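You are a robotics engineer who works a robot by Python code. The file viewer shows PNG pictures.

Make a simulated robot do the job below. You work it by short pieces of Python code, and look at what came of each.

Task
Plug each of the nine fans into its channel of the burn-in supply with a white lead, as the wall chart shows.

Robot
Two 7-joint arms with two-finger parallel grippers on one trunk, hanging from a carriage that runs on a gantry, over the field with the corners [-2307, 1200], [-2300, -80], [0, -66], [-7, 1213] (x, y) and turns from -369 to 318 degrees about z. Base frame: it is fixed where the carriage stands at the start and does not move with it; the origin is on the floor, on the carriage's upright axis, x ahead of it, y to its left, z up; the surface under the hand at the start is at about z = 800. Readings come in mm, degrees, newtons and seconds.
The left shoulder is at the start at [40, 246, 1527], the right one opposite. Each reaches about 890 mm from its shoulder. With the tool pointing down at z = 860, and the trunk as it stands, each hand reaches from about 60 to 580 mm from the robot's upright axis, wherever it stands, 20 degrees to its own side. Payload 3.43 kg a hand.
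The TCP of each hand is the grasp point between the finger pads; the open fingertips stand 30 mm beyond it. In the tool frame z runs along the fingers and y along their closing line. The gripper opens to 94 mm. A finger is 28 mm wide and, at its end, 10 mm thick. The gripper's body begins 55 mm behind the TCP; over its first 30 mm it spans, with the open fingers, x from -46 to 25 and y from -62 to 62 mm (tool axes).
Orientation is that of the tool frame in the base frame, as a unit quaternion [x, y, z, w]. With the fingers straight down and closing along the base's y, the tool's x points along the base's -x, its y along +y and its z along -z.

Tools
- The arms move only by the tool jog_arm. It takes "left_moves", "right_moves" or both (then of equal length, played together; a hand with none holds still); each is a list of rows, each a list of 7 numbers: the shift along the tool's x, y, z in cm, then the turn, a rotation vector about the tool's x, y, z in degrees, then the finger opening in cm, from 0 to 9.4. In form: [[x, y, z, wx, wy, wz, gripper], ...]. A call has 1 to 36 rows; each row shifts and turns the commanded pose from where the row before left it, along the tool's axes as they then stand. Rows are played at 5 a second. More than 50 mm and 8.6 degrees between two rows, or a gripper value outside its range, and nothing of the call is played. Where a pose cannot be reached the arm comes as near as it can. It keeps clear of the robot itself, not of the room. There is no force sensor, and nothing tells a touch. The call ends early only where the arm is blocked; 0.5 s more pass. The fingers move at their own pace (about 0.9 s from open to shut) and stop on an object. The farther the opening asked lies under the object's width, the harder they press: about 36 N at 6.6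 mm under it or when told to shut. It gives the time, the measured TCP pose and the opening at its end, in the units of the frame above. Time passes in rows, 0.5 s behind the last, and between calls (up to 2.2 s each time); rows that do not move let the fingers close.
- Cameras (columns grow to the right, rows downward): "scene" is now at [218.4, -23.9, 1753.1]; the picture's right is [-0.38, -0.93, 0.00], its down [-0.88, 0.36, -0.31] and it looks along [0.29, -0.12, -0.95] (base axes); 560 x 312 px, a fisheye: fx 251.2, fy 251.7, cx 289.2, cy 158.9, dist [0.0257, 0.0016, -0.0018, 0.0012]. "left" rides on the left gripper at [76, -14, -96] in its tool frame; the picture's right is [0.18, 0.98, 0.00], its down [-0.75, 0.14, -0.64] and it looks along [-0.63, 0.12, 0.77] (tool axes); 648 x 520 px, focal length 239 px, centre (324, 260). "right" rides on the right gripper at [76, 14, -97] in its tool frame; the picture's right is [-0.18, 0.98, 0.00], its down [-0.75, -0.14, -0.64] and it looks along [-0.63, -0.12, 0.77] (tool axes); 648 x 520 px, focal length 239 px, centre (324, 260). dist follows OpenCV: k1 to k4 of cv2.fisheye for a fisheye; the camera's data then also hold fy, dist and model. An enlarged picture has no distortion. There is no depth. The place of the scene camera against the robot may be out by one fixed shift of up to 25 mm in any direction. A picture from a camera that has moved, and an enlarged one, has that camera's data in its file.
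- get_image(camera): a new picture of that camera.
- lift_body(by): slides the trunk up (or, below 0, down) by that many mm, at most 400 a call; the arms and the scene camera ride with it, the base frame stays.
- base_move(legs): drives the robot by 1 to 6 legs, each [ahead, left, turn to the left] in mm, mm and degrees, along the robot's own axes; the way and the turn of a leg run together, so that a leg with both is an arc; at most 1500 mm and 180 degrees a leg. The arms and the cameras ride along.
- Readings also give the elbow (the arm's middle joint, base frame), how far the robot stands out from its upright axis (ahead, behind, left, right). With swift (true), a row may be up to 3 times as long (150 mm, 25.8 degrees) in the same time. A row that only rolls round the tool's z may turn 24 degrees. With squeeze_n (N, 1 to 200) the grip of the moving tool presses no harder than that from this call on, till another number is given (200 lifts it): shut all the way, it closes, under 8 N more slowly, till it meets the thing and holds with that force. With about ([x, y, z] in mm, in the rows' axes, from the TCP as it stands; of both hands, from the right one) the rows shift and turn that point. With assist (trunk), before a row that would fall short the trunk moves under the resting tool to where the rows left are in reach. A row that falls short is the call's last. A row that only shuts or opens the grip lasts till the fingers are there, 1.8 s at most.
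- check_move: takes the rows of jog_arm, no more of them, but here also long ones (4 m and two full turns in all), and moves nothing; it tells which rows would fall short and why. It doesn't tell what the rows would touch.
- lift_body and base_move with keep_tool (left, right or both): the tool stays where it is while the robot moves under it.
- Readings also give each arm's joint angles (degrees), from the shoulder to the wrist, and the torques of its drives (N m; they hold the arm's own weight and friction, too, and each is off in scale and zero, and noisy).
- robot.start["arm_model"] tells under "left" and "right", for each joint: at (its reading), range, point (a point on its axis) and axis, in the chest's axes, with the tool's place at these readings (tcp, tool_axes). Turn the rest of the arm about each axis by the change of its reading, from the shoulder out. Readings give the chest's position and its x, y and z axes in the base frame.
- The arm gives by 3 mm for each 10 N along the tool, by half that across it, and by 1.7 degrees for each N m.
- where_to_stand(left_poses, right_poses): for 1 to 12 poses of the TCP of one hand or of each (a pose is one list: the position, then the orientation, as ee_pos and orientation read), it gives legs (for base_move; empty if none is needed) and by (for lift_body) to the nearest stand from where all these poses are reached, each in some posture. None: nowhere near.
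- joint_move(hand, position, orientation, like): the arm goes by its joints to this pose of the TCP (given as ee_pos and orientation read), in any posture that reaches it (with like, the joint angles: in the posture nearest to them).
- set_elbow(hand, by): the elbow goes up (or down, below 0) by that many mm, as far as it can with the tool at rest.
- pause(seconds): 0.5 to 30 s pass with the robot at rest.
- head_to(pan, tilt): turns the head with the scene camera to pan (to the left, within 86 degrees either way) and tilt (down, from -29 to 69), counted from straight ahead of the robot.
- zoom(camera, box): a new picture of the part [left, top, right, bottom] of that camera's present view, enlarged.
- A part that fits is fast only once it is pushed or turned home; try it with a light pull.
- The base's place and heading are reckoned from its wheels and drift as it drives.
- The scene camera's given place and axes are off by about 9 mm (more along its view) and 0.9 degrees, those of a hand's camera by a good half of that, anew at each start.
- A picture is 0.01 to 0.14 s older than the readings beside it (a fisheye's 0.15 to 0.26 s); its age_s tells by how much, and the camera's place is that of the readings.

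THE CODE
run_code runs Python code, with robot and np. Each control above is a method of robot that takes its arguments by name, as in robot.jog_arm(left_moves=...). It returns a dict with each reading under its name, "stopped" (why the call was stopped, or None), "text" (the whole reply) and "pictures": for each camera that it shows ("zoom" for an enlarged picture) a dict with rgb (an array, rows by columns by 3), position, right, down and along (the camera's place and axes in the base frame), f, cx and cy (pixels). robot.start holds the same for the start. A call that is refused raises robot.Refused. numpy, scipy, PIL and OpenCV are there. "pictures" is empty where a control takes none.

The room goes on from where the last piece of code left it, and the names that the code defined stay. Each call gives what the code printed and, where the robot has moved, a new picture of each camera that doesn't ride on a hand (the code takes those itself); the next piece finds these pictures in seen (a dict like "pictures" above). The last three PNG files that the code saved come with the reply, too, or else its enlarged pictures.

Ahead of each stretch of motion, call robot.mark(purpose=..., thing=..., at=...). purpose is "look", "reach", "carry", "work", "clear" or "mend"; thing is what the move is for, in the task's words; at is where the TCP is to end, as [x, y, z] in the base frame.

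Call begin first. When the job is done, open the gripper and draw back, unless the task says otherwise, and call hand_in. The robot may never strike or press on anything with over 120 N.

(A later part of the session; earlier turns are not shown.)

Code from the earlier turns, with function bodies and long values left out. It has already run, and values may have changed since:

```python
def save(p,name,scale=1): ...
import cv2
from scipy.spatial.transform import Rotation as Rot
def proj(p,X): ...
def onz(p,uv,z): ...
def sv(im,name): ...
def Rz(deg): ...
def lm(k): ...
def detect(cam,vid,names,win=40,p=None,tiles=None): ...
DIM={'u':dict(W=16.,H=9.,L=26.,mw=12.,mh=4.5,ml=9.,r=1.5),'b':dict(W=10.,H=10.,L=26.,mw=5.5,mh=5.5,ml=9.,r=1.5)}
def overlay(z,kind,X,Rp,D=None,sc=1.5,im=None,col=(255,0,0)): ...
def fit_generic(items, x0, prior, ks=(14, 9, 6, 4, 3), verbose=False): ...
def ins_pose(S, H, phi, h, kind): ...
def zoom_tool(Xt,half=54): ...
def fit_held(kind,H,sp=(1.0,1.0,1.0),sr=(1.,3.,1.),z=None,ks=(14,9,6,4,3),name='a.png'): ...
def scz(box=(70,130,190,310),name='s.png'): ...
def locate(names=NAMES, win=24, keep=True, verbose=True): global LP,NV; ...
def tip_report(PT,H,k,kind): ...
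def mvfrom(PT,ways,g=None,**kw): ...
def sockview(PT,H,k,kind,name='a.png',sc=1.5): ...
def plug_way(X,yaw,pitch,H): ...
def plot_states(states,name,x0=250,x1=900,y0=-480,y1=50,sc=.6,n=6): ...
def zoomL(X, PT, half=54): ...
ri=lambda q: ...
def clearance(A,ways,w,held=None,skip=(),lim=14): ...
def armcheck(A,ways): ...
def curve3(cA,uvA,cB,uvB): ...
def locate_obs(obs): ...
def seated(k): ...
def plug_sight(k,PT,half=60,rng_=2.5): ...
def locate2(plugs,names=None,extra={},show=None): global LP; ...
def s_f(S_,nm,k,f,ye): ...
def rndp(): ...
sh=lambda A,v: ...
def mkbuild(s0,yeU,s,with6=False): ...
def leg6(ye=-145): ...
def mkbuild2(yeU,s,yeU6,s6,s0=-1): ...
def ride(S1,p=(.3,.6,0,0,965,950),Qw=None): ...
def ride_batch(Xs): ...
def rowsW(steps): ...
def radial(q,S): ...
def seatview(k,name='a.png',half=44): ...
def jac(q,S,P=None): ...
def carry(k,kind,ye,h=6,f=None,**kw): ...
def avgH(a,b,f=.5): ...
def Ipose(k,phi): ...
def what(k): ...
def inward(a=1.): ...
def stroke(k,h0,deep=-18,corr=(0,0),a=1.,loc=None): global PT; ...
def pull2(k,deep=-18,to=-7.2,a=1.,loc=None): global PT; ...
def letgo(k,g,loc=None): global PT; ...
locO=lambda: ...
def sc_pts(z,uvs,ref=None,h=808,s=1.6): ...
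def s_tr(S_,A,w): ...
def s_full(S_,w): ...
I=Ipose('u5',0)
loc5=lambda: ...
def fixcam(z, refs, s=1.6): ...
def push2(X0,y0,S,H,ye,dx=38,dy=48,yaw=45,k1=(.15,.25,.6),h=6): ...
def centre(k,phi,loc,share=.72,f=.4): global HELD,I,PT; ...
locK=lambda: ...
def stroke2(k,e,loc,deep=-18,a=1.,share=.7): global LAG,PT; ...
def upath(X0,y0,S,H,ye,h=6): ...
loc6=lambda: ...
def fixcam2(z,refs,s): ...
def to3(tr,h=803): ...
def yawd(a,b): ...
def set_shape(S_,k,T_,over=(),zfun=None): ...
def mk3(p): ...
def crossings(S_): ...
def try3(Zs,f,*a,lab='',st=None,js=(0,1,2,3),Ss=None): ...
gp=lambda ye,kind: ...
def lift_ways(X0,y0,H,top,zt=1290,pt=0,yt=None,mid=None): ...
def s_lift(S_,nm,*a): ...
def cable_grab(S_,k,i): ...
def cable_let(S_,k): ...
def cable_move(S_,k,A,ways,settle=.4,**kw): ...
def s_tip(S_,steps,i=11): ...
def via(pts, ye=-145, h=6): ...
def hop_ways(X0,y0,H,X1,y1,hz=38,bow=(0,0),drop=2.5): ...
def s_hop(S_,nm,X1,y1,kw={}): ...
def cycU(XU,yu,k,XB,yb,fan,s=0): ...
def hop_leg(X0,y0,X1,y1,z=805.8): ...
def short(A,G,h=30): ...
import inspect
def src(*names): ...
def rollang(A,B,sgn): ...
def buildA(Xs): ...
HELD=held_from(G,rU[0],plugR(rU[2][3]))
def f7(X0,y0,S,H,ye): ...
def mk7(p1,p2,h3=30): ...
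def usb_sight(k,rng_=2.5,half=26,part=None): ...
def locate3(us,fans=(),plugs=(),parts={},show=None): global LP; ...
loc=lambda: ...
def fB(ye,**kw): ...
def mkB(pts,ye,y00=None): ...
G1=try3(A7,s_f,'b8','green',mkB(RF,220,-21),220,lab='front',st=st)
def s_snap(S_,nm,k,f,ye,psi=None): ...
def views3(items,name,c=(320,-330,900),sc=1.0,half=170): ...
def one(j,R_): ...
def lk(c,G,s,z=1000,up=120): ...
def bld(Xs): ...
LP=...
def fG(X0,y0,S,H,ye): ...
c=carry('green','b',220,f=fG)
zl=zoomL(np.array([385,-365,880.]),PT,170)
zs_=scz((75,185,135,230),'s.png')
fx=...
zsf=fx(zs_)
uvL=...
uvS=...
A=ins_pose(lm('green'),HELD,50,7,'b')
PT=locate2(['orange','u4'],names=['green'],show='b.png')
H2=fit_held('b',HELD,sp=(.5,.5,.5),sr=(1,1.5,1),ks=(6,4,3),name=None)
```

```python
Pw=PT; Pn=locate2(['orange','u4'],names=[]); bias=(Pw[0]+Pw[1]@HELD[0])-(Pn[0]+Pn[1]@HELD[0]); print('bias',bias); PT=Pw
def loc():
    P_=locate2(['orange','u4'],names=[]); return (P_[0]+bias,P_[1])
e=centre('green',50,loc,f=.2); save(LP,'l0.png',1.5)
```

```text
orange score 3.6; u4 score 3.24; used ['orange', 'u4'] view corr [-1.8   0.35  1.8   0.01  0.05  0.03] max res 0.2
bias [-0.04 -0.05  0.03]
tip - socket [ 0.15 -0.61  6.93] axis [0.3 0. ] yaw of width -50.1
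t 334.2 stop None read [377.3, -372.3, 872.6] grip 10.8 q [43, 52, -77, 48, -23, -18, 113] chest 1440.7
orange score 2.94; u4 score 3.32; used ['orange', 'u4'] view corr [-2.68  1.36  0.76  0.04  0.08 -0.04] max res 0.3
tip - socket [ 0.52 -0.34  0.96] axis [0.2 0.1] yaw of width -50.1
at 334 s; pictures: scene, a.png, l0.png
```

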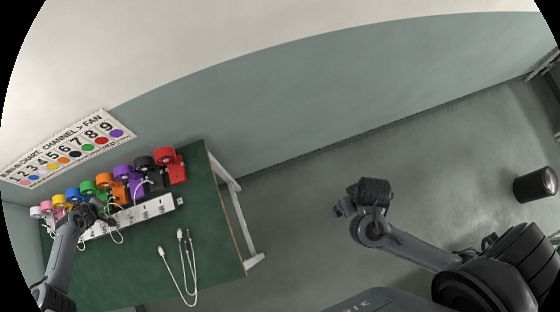

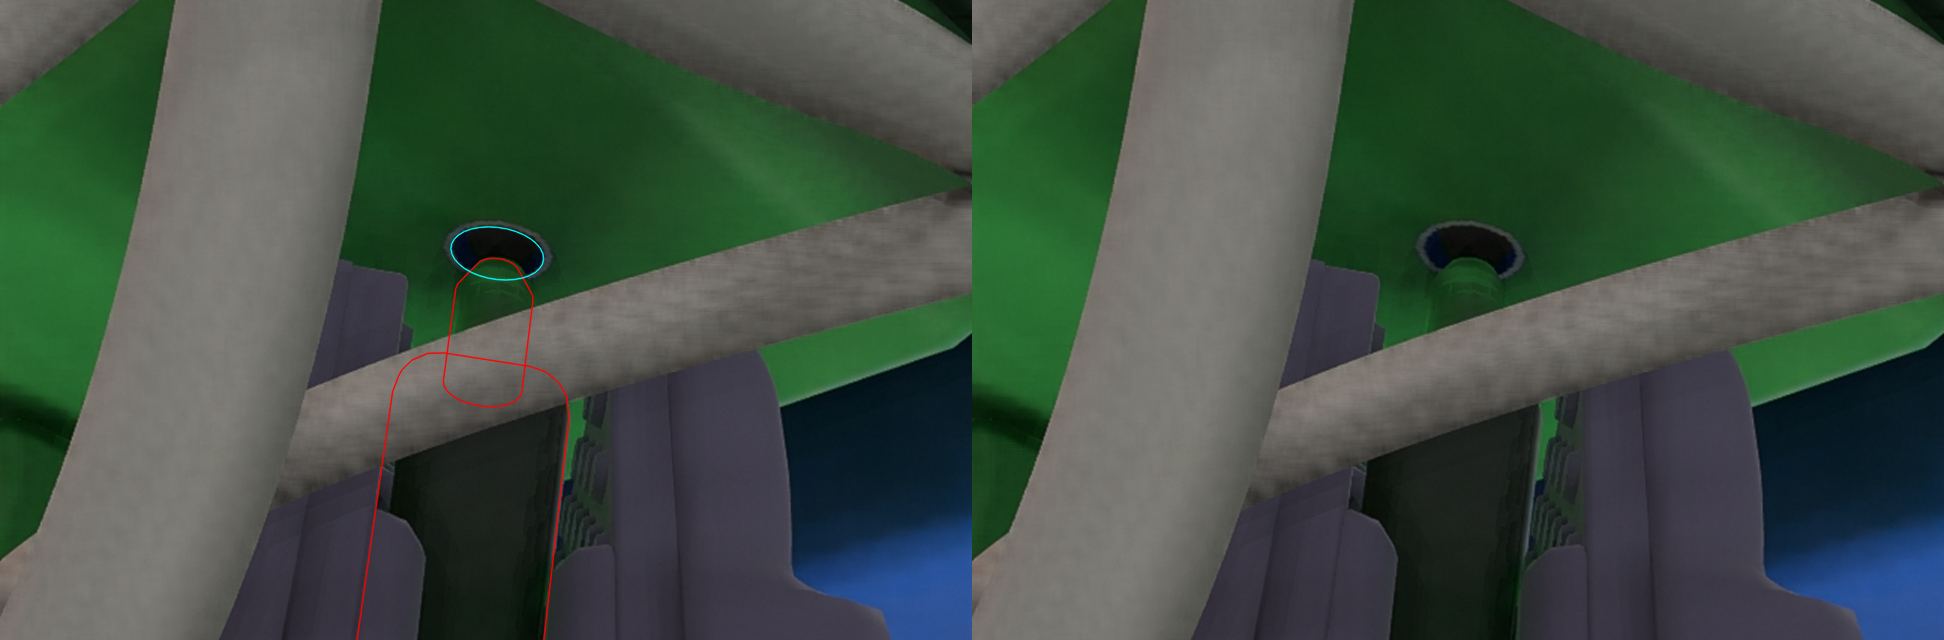

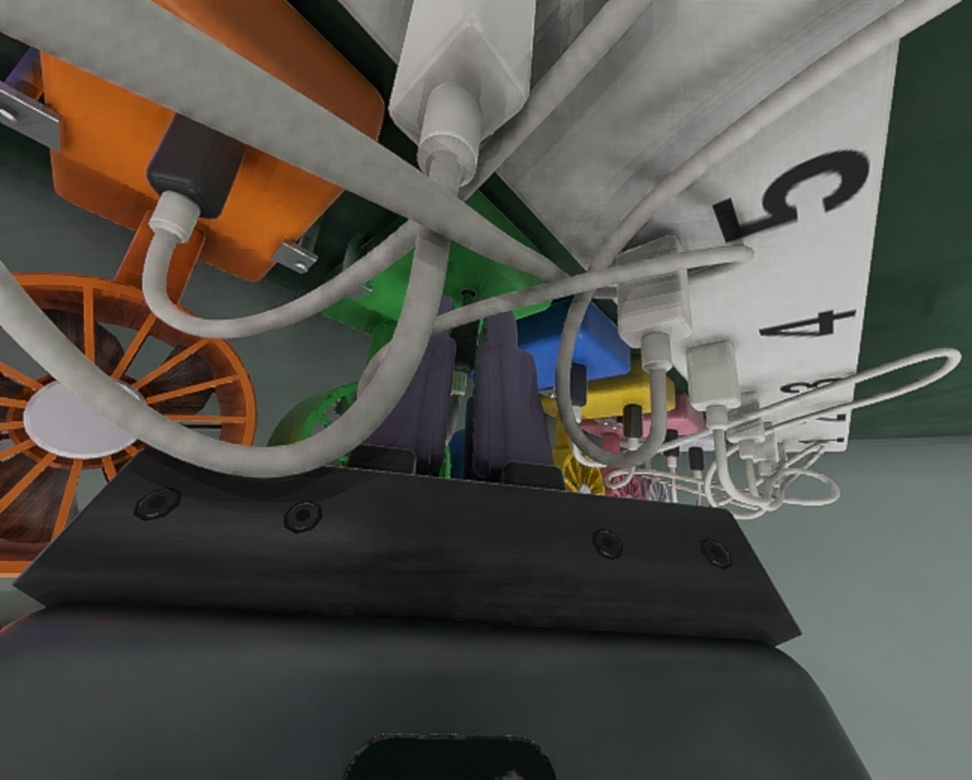

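```python
def loc(): return locate2(['orange','u4','u5'],names=[],show='b.png')
e=stroke2('green',np.array([.35,-.2,1.1]),loc,a=1.2); save(LP,'l0.png',1.5)
```

```text
t 335.3 stop None read [377.4, -372.4, 862.7] grip 10.8 q [42, 51, -77, 45, -21, -16, 112] chest 1441.1
[8.56, 6.98, 4.08, -1.8, -0.21, 0.45, -0.07]
orange score 1.77; u4 score 3.2; u5 score 2.52; used ['orange', 'u4', 'u5'] view corr [-1.58  0.96  0.47  0.03  0.01 -0.09] max res 0.8
tip - socket [ 0.1  -0.32 -8.84] axis [ 0.3 -0.3] yaw of width -49.9
at 335 s; pictures: scene, b.png, a.png, l0.png
```

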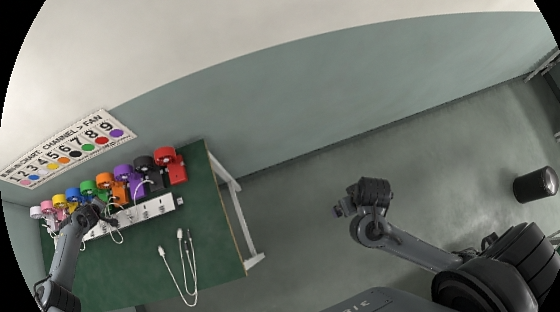

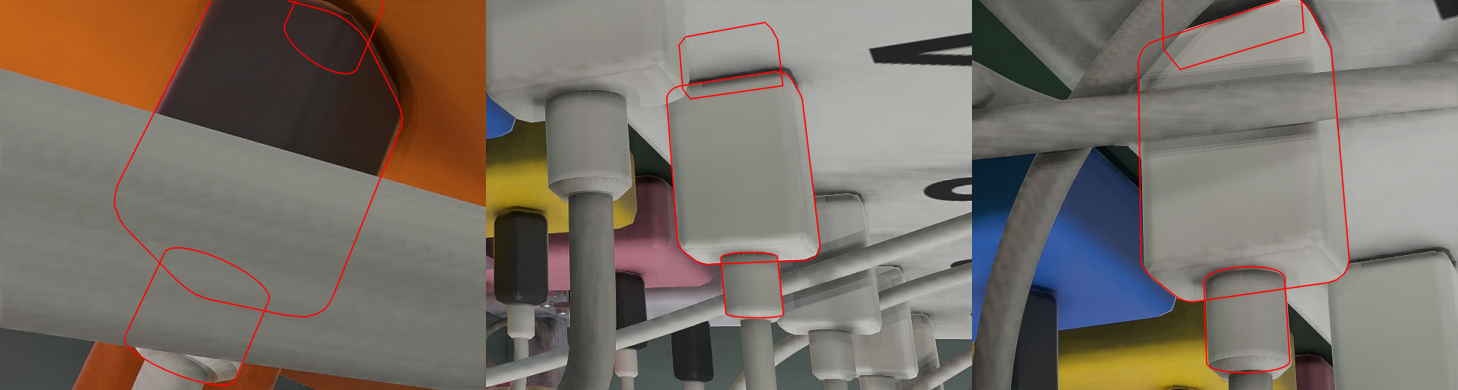

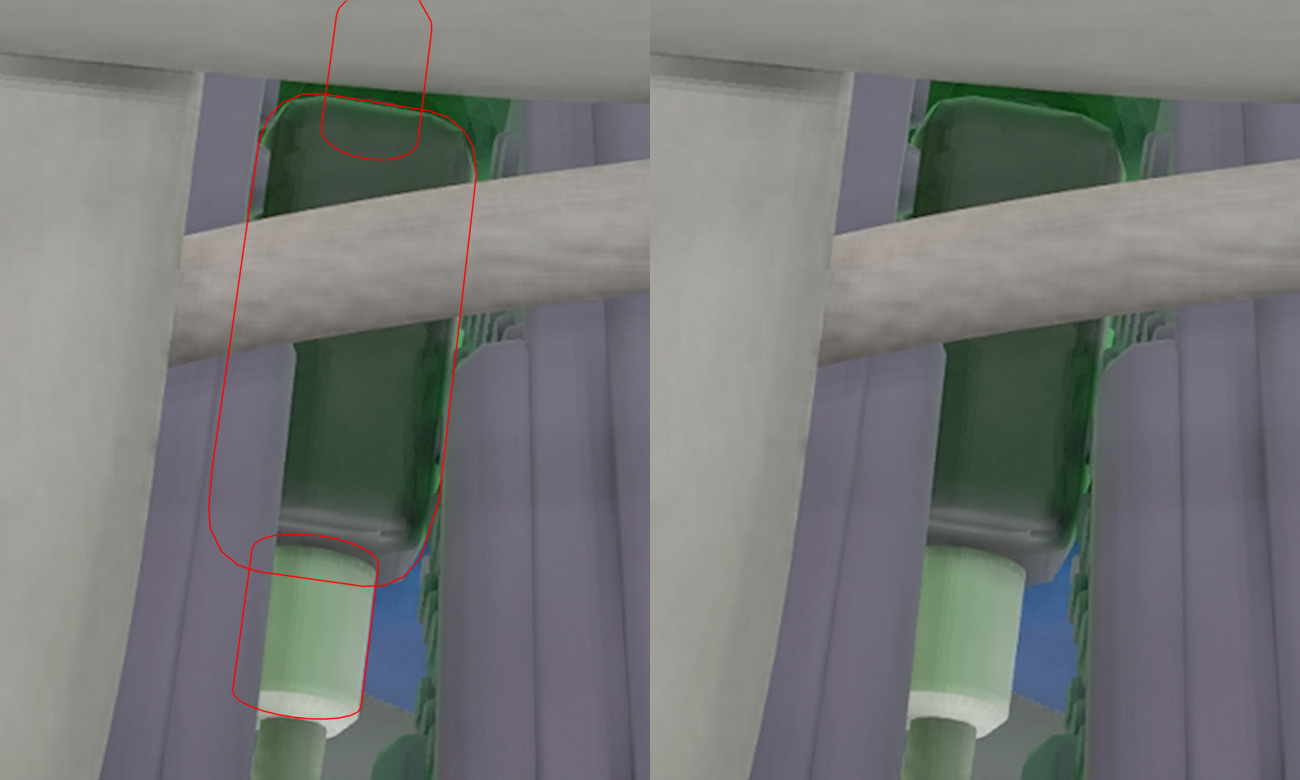

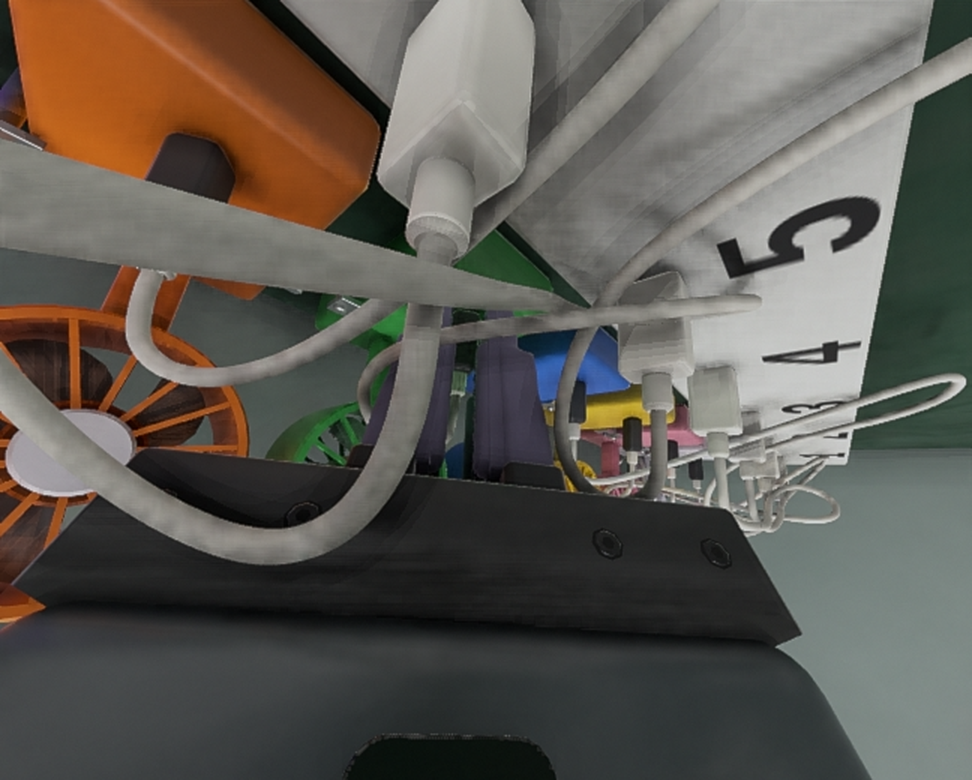

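```python
def locate4(plugs,halves={},names=[],show='b.png'):
    global LP
    LP=robot.get_image(camera='left')['pictures']['left']; g=detect('left','x',names,win=24,p=LP); obs={k:(o[0],o[1]) for k,o in g.items()}; tl=[]
    for k in plugs:
        r=plug_sight2(k,half=halves.get(k,60))
        if r: obs[k]=r[0]; tl.append(r[1]); print(k,'score',round(r[2],2),end='; ')
    if show and tl: sv(np.hstack(tl),show)
    return locate_obs(obs)
s_=inspect.getsource(plug_sight).replace('def plug_sight(k,PT,half=60,rng_=2.5)','def plug_sight2(k,half=60,rng_=2.5)').replace('-10<uv[1]<300','-10<uv[1]<340'); exec(s_)
PT=locate4(['u4','u5','u6','blue'],{'u6':125,'blue':40}); tip_report(PT,HELD,'green','b')
Hx=fit_held('b',HELD,sp=(.5,.5,.5),sr=(1,1.5,1),ks=(6,4,3),name=None); tip_report(PT,Hx,'green','b'); seatview('green')
```

```text
u4 score 3.2; u5 score 2.53; u6 score 3.7; blue score 2.39; used ['u4', 'u5', 'u6', 'blue'] view corr [-1.53  1.23  0.27 -0.13  0.12 -0.05] max res 1.6
tip - socket [-0.34 -0.29 -8.84] axis [ 0.1 -0.3] yaw of width -50.0
held shift(d,w,u) [0.35 0.04 0.17] turn [0.5  0.96 0.65] sd [0.25 0.06 0.37 1.   1.55 0.45] med 0.12 n 58 X [-0.15 -0.18 44.14] tilt 58.5
tip - socket [-0.46 -0.38 -9.19] axis [ 0.2 -1.4] yaw of width -50.5
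at 335 s; pictures: b.png, a.png
```

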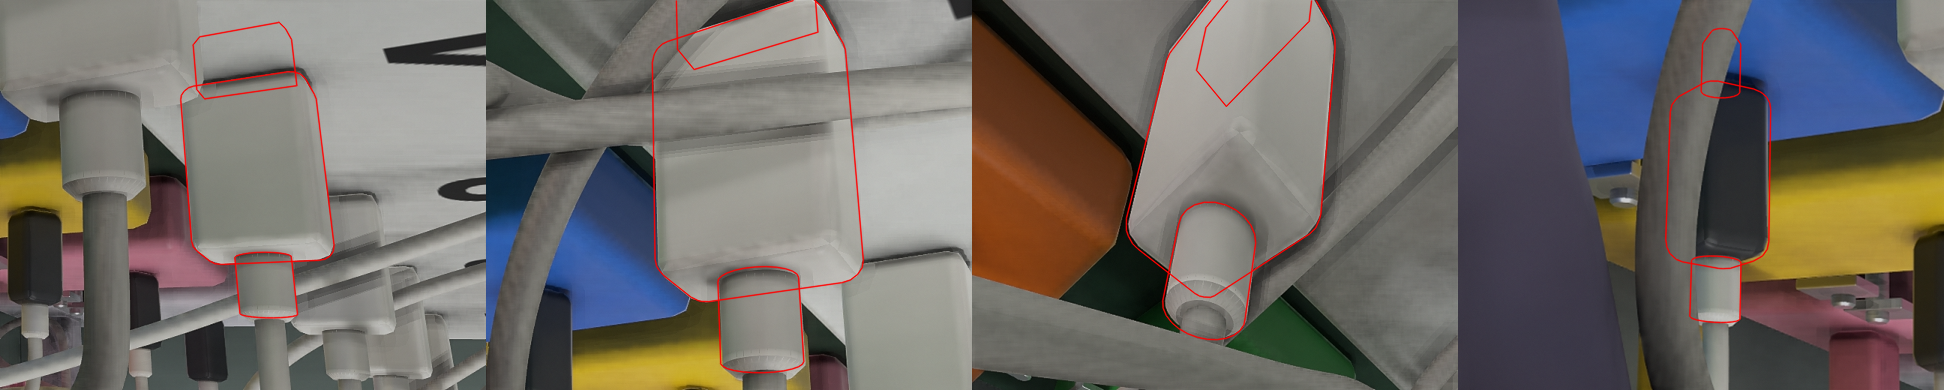

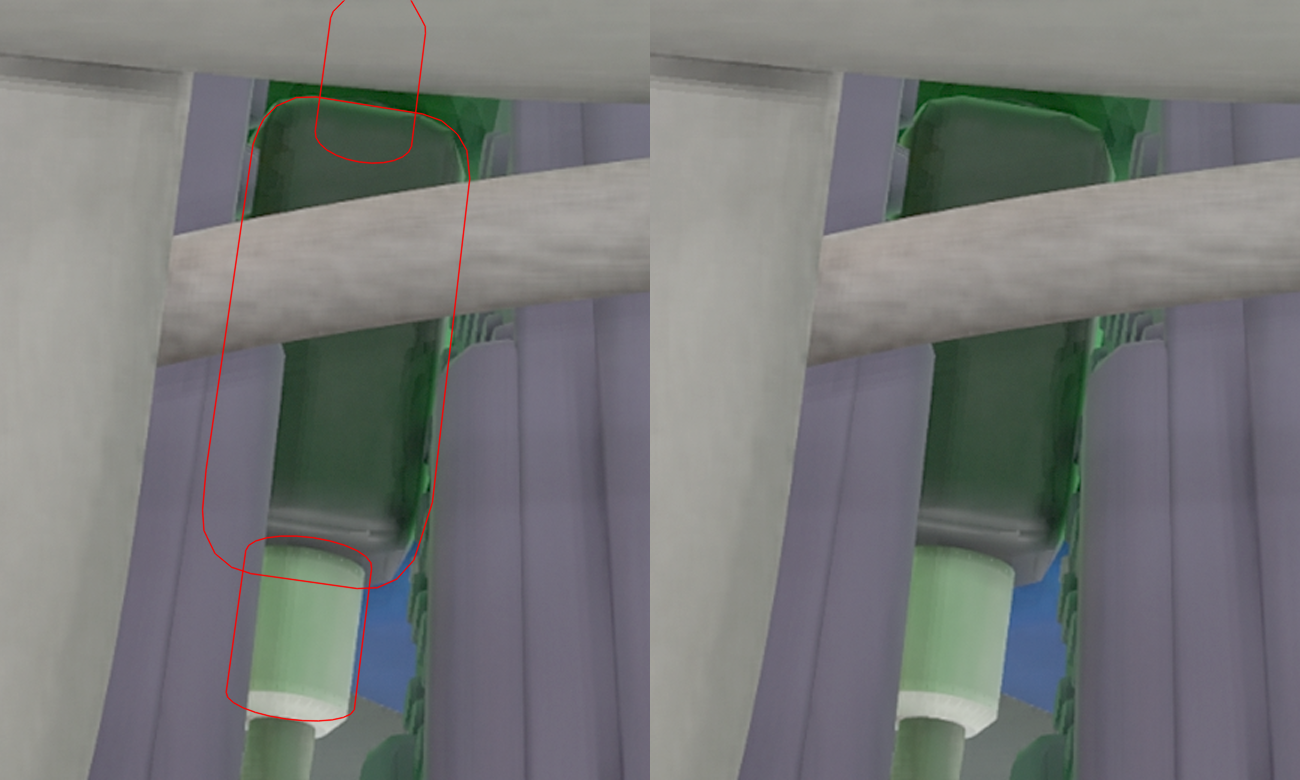

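```python
def loc(): return locate4(['u4','u5','u6'],{'u6':125},show=None)
e=pull2('green',a=1.2,to=-7.7,loc=loc); seatview('green')
```

```text
t 336.0 stop None read [377.6, -372.7, 863.0] grip 10.8 torq [16.9, 9.22, 8.57, -0.9, 1.06, 0.2, -0.2]
rose 0.3
u4 score 3.23; u5 score 2.69; u6 score 3.65; used ['u4', 'u5', 'u6'] view corr [-1.1   0.43  1.15  0.    0.07 -0.01] max res 1.0
tip - socket [ 0.11 -0.33 -8.8 ] axis [-0.1  0.1] yaw of width -50.0
at 336 s; pictures: scene, a.png
```

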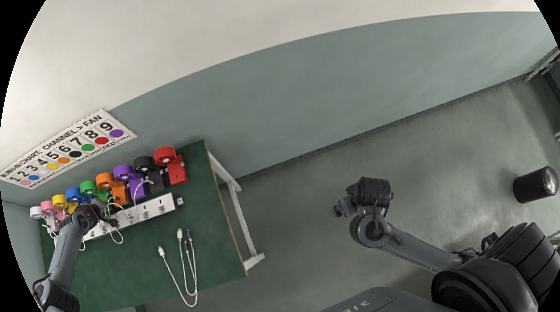

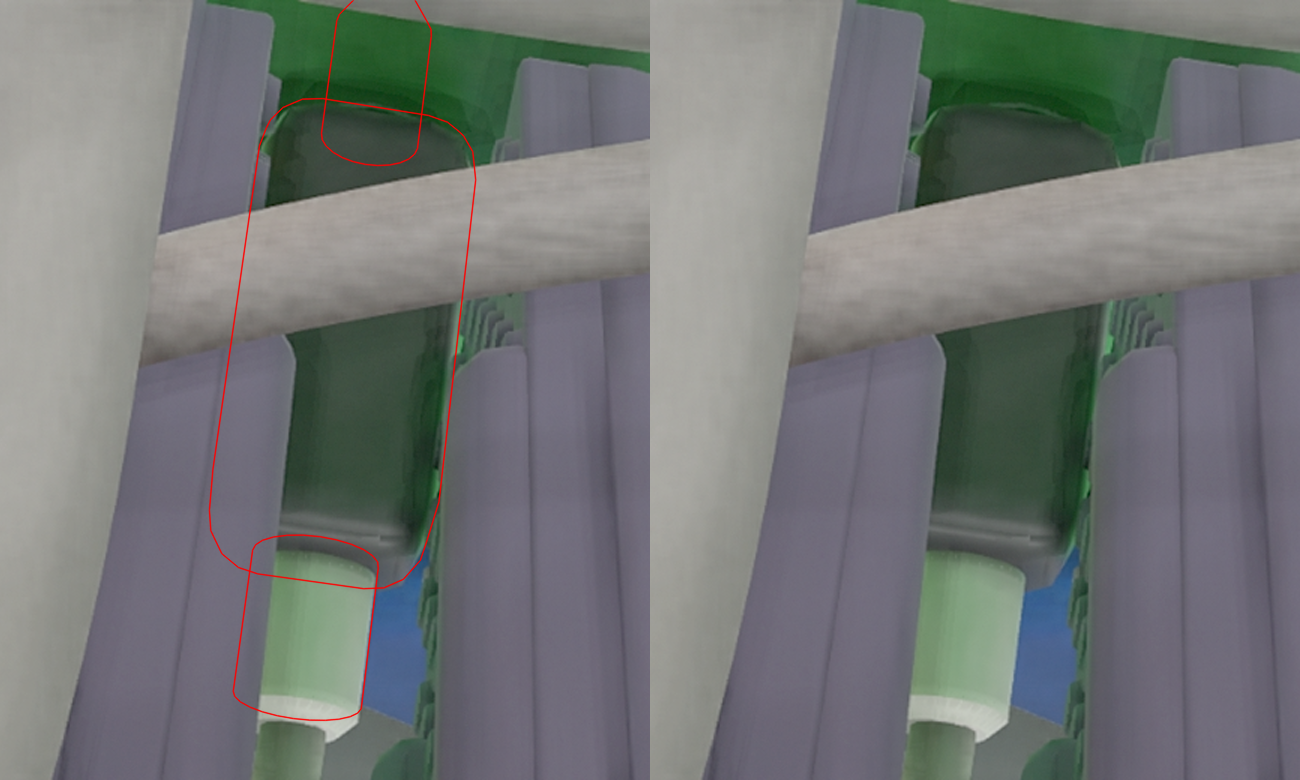

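```python
letgo('green',2.0,loc=loc); z=scz((75,185,135,230))
```

```text
t 336.7 grip 19.8 None
sprang 0.1
u4 score 3.18; u5 score 2.17; u6 score 3.59; used ['u4', 'u5', 'u6'] view corr [-1.28  0.51  1.09  0.04  0.06 -0.04] max res 1.8
at 337 s; pictures: scene, a.png, l0.png, s.png
```

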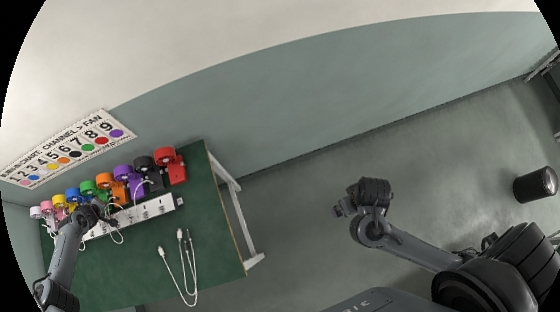

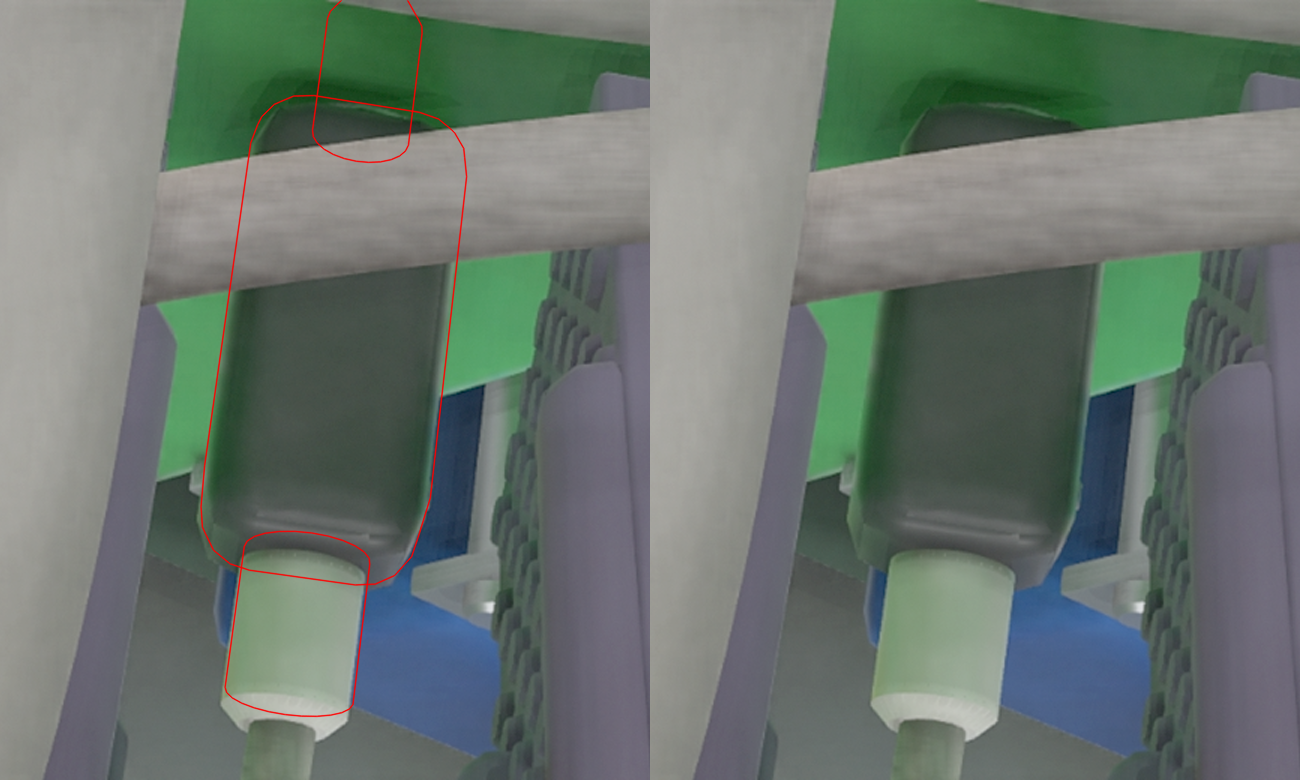

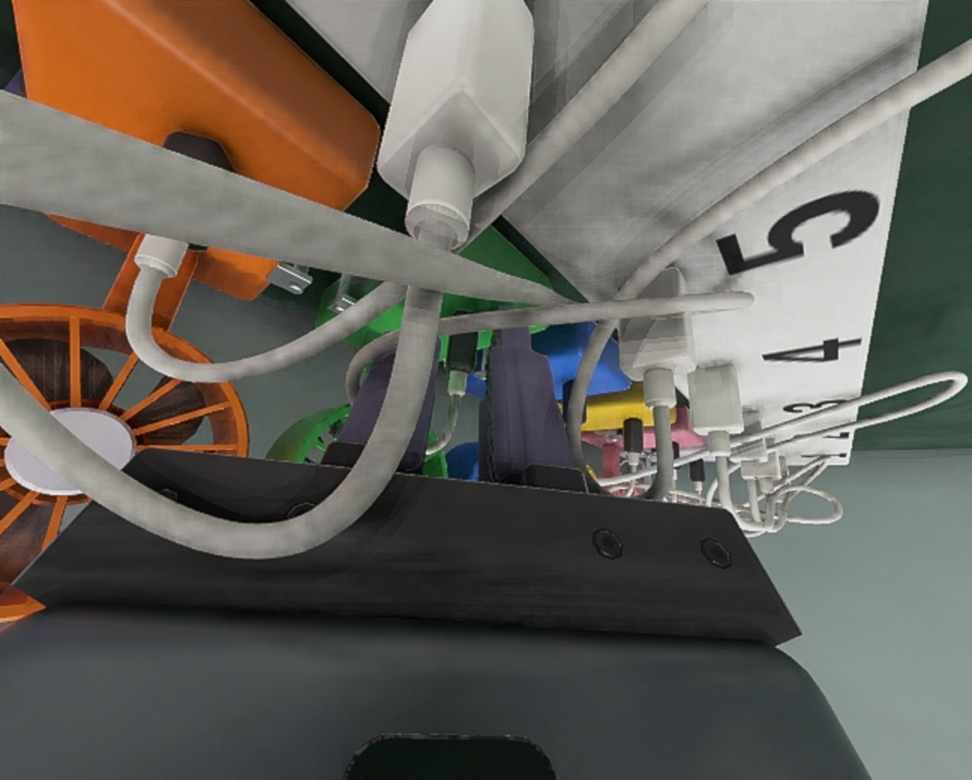

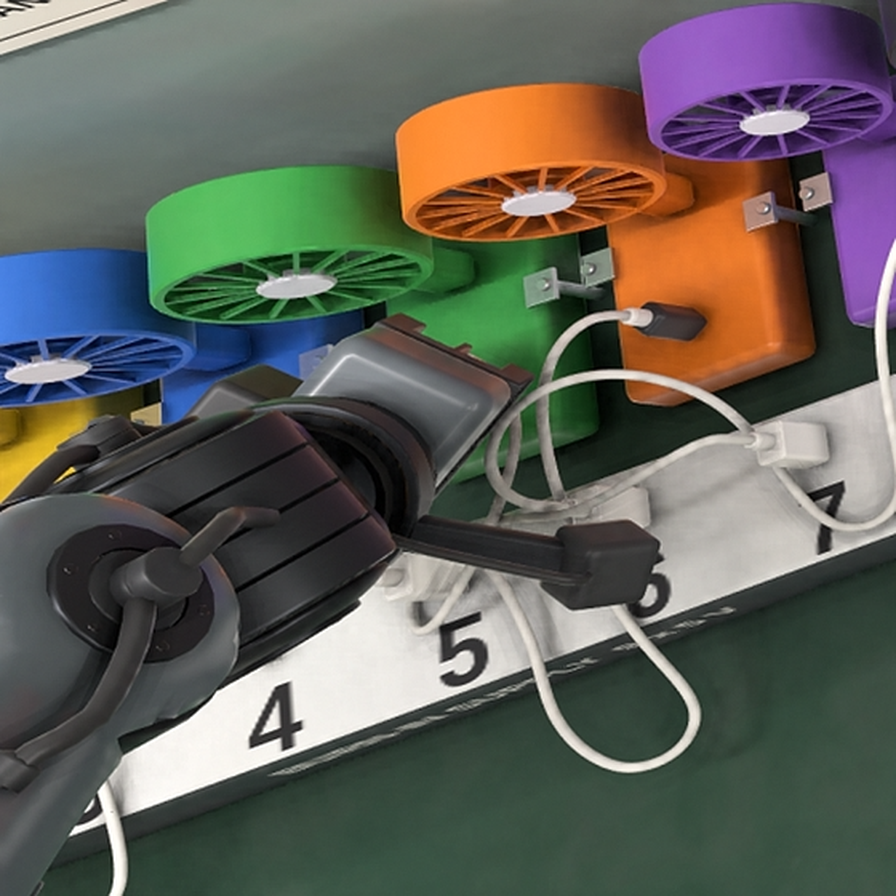

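```python
zt=zoom_tool(HELD[0]+HELD[1][:,0]*4)
P1=I(1.1); P1=(P1[0]+[.35,-.2,0],P1[1])
z1=dict(zt); z1['position']=P1[0]+P1[1]@zt['position']
for k_ in ('right','down','along'): z1[k_]=P1[1]@zt[k_]
px=lambda u,v:(np.array([u,v+60])+.5)/1.5
S1=onz(z1,px(498,251),826.); print('socket',S1-lm('green'))
Eg=[onz(z1,px(*uv),826.)-S1+lm('green') for uv in ((781,406),(955,345))]; print(np.round(np.array(Eg)-lm('green'),2))
z=zoomL(lm('green')+[0,0,14],PT,50); z['rgb']=np.clip((z['rgb']/255.)**.6*255,0,255).astype(np.uint8); im=overlay(z,'b',*seated('green'),sc=2)
d=(Eg[1]-Eg[0])/np.linalg.norm(Eg[1]-Eg[0]); L=np.array([Eg[0]-d*70,Eg[1]]); cv2.polylines(im,[((proj(z,L)*2-.5)*16).astype(np.int32)],False,(255,255,0),1,cv2.LINE_AA,4); sv(im,'a.png')
```

```text
socket [-0.2   0.27  0.  ]
[[28.03  3.86  0.  ]
 [27.76 20.14  0.  ]]
at 337 s; pictures: a.png
```

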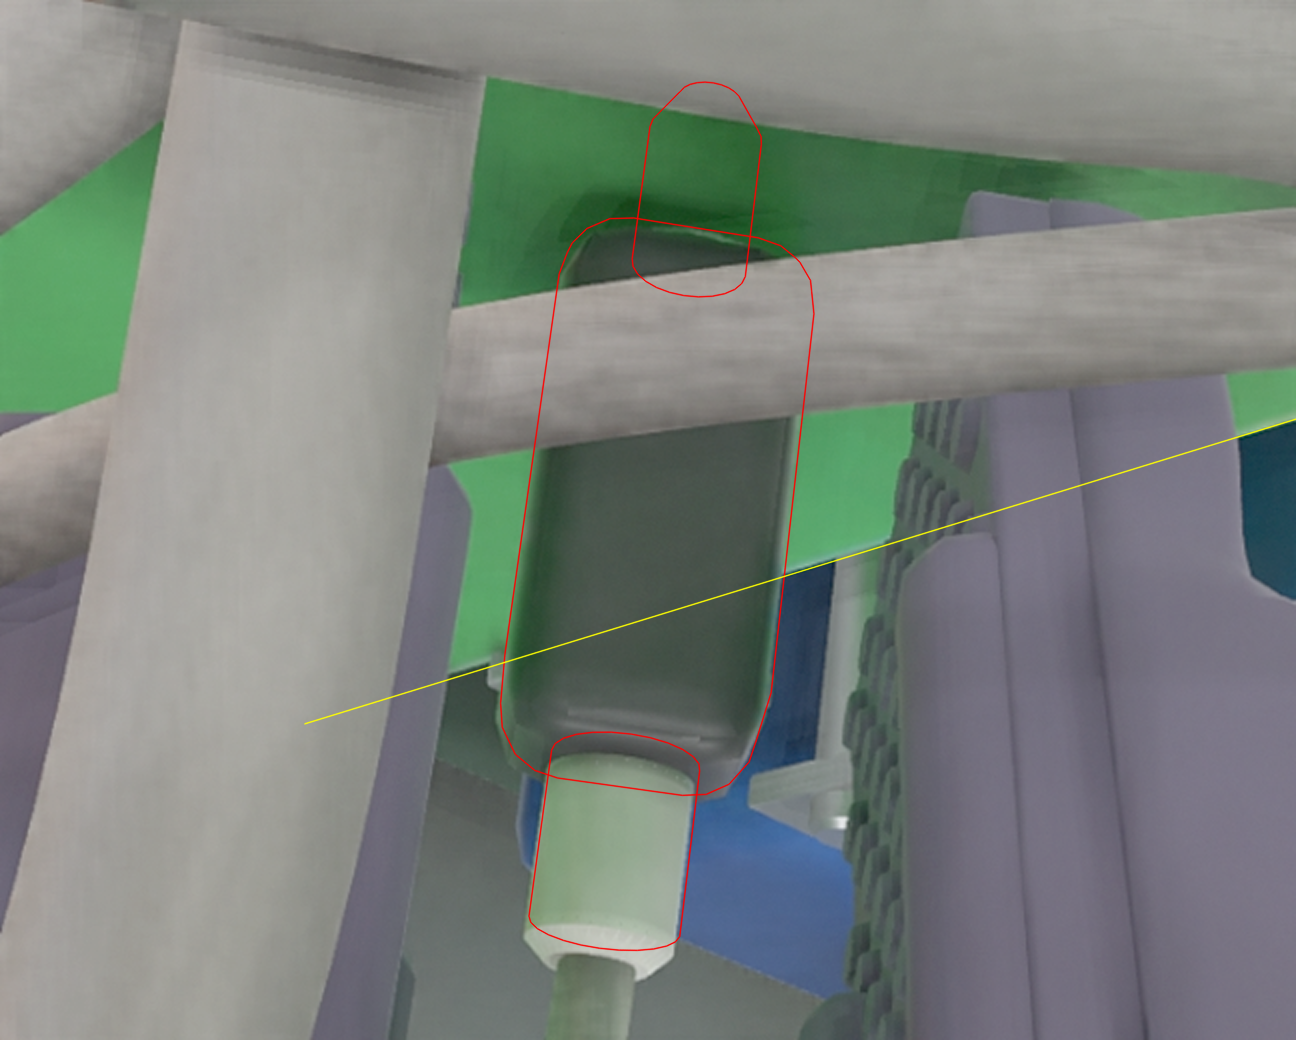

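```python
W0=(PT[0]-PT[1][:,2]*34+[0,0,10],PT[1]); W=(PT[0]-PT[1][:,2]*56+[0,0,78],PT[1])
print(clearance(PT,[W0,W],20),ri(W[0]),armcheck(PT,[W0,W]))
mvfrom(PT,[W0,W],dmax=26)
PT=locate4(['u4','u5','blue'],{'blue':40}); save(LP,'l0.png',1.5); z=scz((60,165,205,310))
```

```text
{('finger', 'fan'): (12.8, 0.0), ('finger', 'green'): (2.3, 0.0)} [359, -352, 989] margin 42 step 7 end [48, 71, -75, 79, -36, -28, 123]
t 338.5 stop None read [357.7, -348.1, 989.8] grip 19.8 q [46, 71, -72, 79, -36, -28, 123] chest 1440.9
u4 score 2.75; u5 score 2.56; blue score 3.88; used ['u4', 'u5', 'blue'] view corr [-1.7   0.63  1.98 -0.03  0.13  0.02] max res 0.9
at 339 s; pictures: scene, b.png, l0.png, s.png
```

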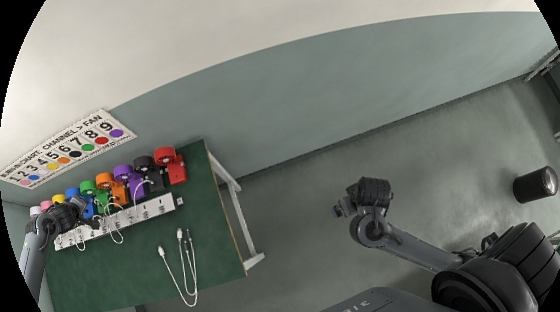

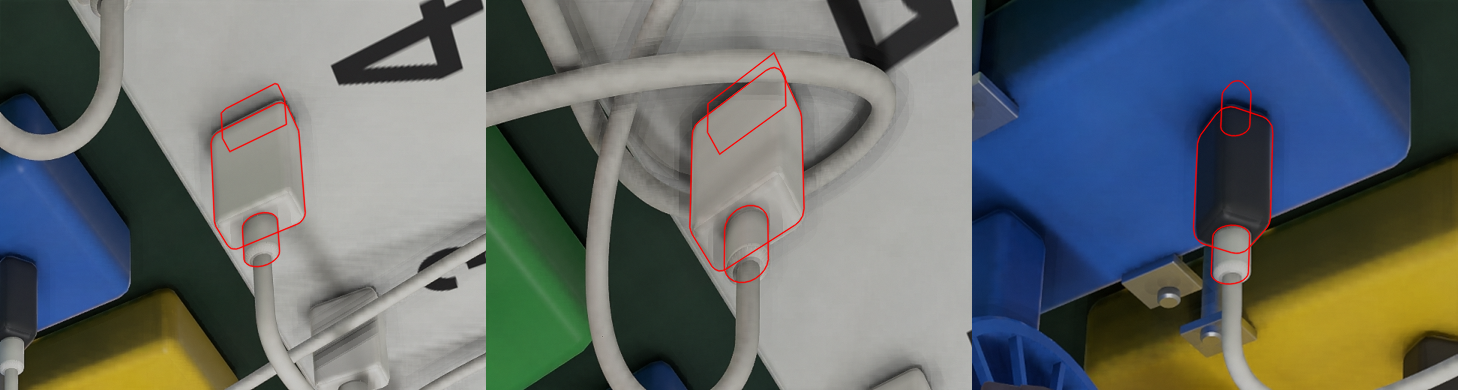

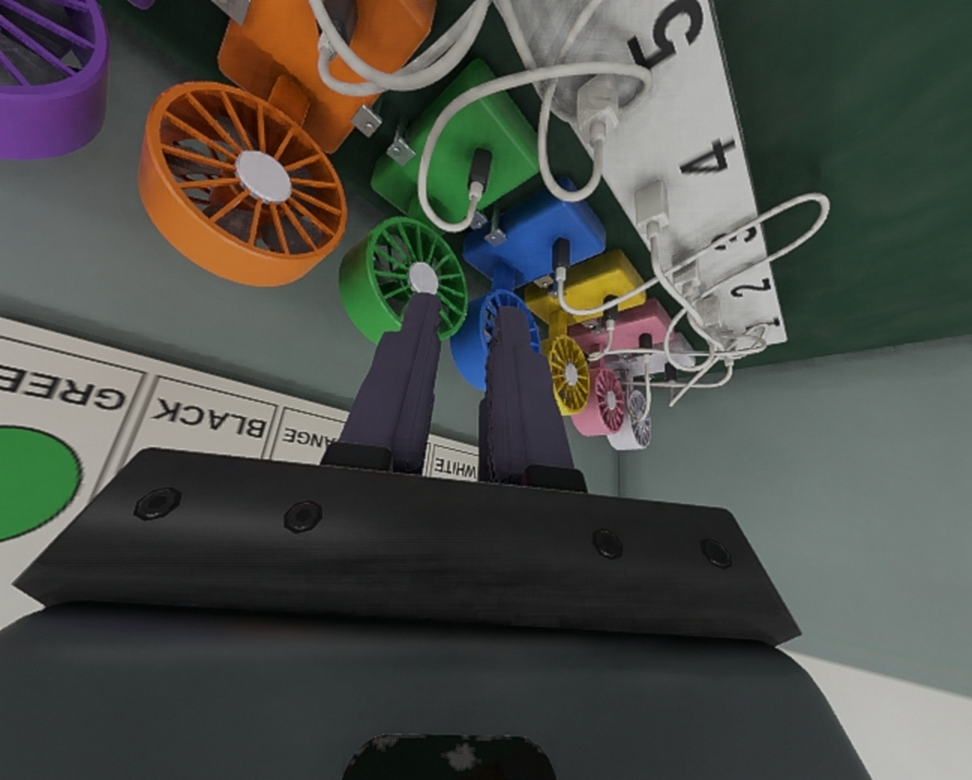

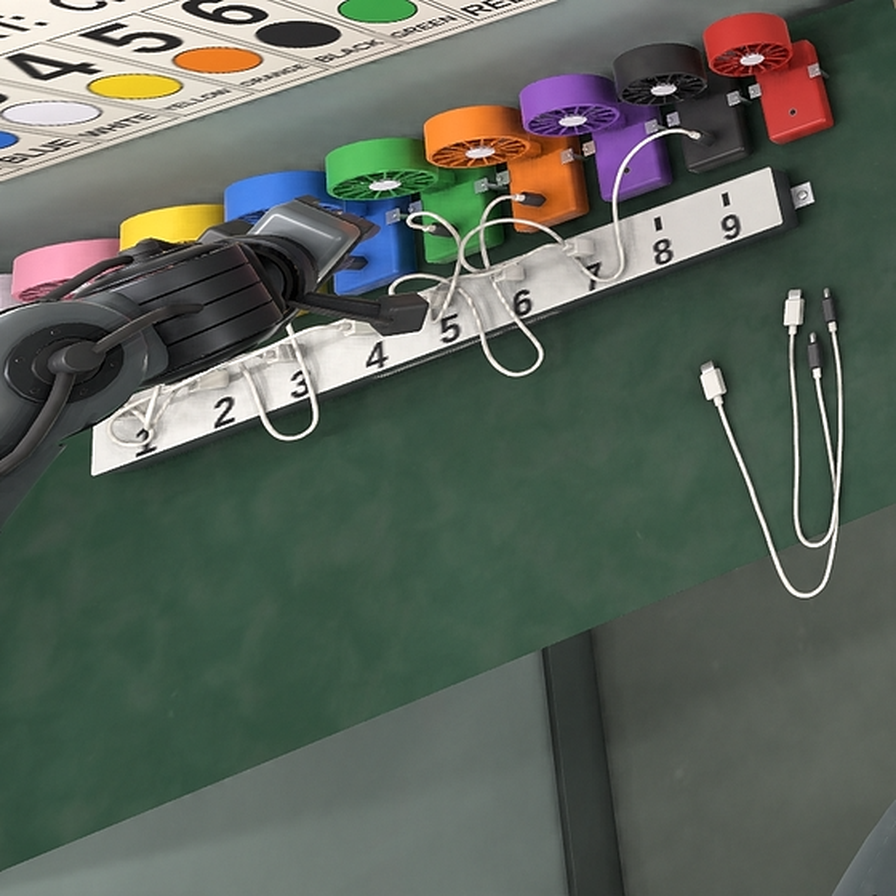

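```python
seatview('green',name='b.png',half=26)
st={}
def f8(X0,y0,S,H,ye=-90,p1=(112,-232,872,.1,28),p2=(152,-290,892,.55,78)):
    X0=np.asarray(X0,float); E=np.r_[S[:2],S[2]+8.92]
    return [plug_way(X0+[1,1,24],y0+(ye-y0)*.03,4,H),plug_way(p1[:3],y0+(ye-y0)*p1[3],p1[4],H),plug_way(p2[:3],y0+(ye-y0)*p2[3],p2[4],H),plug_way(E+[-8,1,26],y0+(ye-y0)*.97,90,H),plug_way(E+[0,0,6],ye,90,H)]
A8=try3(G1,s_f,'u9','u8',f8,-90,lab='u8',st=st)
plot_states({k:list(v.values()) if isinstance(v,dict) else v for k,v in st.items()},'a.png',x0=-50,x1=400,y0=-440,y1=80,sc=.9,n=4)
```

```text
u8 0 99 ['u7 [167, -161, 805] y-4 p0 r0', 'b7 [69, -156, 806] y-14 p0 r0', 'b9 [45, -191, 806] y-17 p0 r0'] ['7.0<9.15', '7.22<9.20']
u8 1 99 ['u7 [167, -161, 805] y-5 p0 r0', 'b7 [69, -155, 806] y-16 p0 r0', 'b9 [44, -191, 806] y-18 p0 r0'] ['7.0<9.15', '7.22<9.20']
u8 2 99 ['u7 [167, -161, 805] y-5 p0 r0', 'b7 [69, -155, 806] y-16 p0 r0', 'b9 [44, -191, 806] y-18 p0 r0'] ['7.1<9.15', '7.22<9.20']
u8 3 130.5 ['u7 [168, -161, 805] y-4 p0 r0', 'b7 [70, -156, 806] y-15 p0 r0', 'b9 [45, -191, 806] y-17 p0 r0'] ['7.1<9.15', '7.22<9.20']
at 339 s; pictures: b.png, a.png
```

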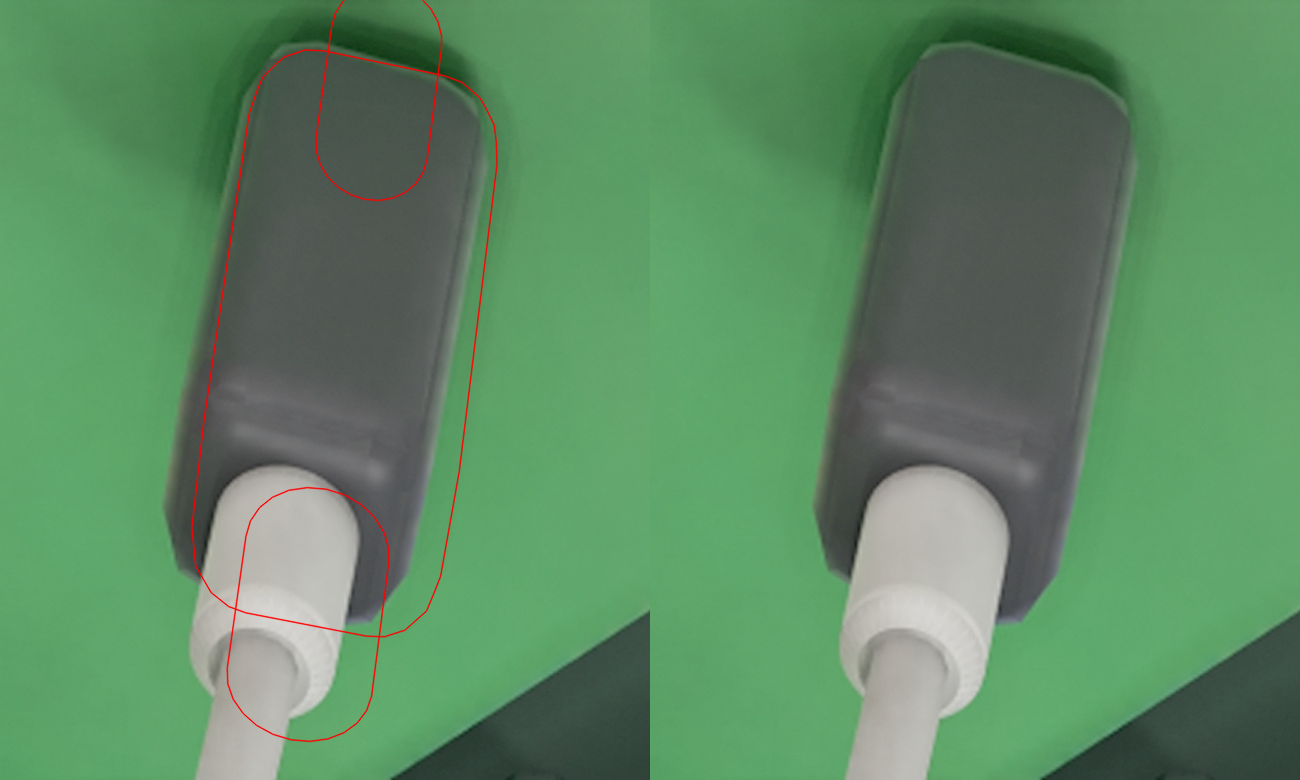

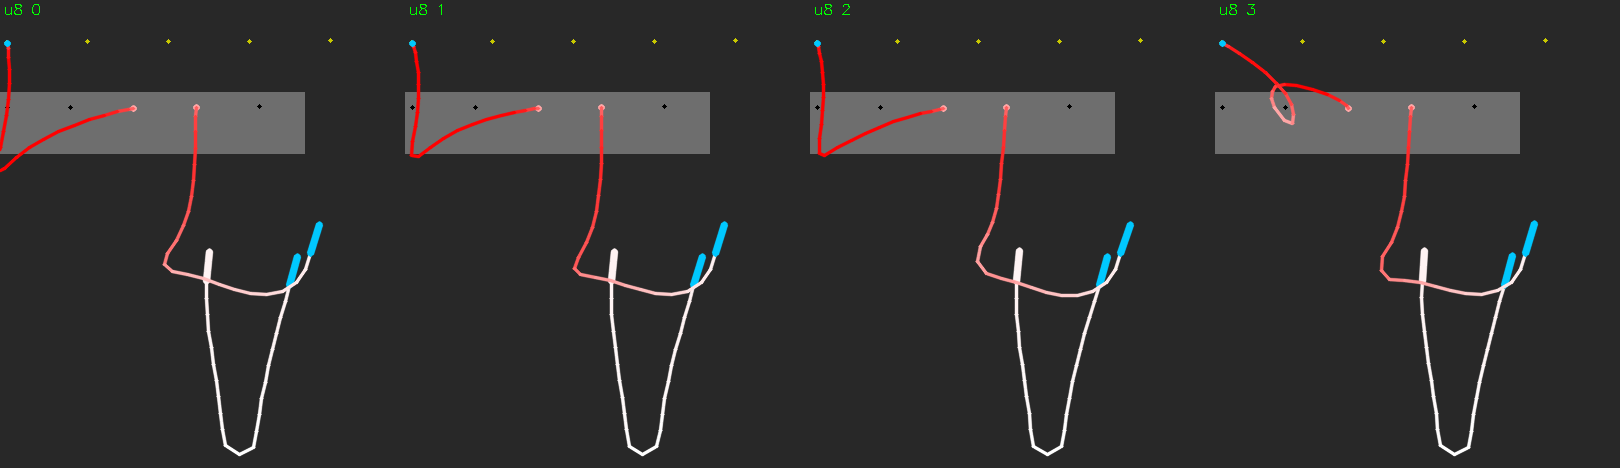

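```python
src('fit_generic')
def fit_seated(k,zs,sxy=.25):
    kind='u' if k[0]=='u' else 'b'; X,R=seated(k)
    def fn(x):
        Rw=Rot.from_rotvec(np.radians([x[3],x[4],0])).as_matrix()@Rz(x[5])@R
        return X+x[:3],Rw,DIM[kind]
    sg=np.array([sxy,sxy,2,4,4,6 if kind=='b' else 2])
    x,med,n,sd=fit_generic([(z,kind,fn,None) for z in zs],np.zeros(6),lambda x:x/sg,ks=(22,16,12,8,6,4,3))
    print(k,'foot',x[:3].round(2),'lean',x[3:5].round(1),'spin',x[5].round(1),'sd',np.round(sd,2),'med',round(med,2),n); return x,fn
tl=[]
for k,h in (('green',26),('blue',22),('u5',36),('u4',30),('yellow',18)):
    z=zoomL(lm(k)+[0,0,16],PT,h); x,fn=fit_seated(k,[z]); X_,R_,_=fn(x); z['rgb']=np.clip((z['rgb']/255.)**.6*255,0,255).astype(np.uint8); tl.append(overlay(z,'u' if k[0]=='u' else 'b',X_,R_,sc=1.2)[:,150:630])
sv(np.hstack(tl[:4]),'a.png')
```

```text
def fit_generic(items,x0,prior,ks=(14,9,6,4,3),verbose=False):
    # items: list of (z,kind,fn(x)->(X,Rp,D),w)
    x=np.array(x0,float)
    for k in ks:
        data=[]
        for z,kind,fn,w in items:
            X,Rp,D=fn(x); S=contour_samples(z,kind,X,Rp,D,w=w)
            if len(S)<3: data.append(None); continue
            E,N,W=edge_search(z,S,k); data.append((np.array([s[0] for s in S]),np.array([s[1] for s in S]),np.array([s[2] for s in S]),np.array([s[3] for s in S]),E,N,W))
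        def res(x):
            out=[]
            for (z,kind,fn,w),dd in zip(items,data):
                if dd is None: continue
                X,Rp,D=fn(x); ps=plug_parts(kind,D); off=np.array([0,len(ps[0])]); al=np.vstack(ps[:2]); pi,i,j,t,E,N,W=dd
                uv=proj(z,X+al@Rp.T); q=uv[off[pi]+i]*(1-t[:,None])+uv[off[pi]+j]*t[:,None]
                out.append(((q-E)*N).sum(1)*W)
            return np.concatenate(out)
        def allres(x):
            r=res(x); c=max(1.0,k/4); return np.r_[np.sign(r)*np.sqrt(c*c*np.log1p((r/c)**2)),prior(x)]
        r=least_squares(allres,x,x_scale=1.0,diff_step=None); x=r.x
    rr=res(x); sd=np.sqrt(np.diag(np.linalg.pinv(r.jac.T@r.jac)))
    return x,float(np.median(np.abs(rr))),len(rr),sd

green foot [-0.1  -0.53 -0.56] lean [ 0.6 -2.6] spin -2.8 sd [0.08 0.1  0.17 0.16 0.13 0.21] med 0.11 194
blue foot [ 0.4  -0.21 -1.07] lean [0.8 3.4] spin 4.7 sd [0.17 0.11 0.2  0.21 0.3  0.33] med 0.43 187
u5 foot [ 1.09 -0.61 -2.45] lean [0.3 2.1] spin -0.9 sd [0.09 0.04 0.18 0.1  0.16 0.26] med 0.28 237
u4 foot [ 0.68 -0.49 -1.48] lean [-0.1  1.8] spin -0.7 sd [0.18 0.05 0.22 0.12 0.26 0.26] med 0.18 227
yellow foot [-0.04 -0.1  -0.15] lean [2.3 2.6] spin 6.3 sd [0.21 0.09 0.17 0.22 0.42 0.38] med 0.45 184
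at 339 s; pictures: a.png
```

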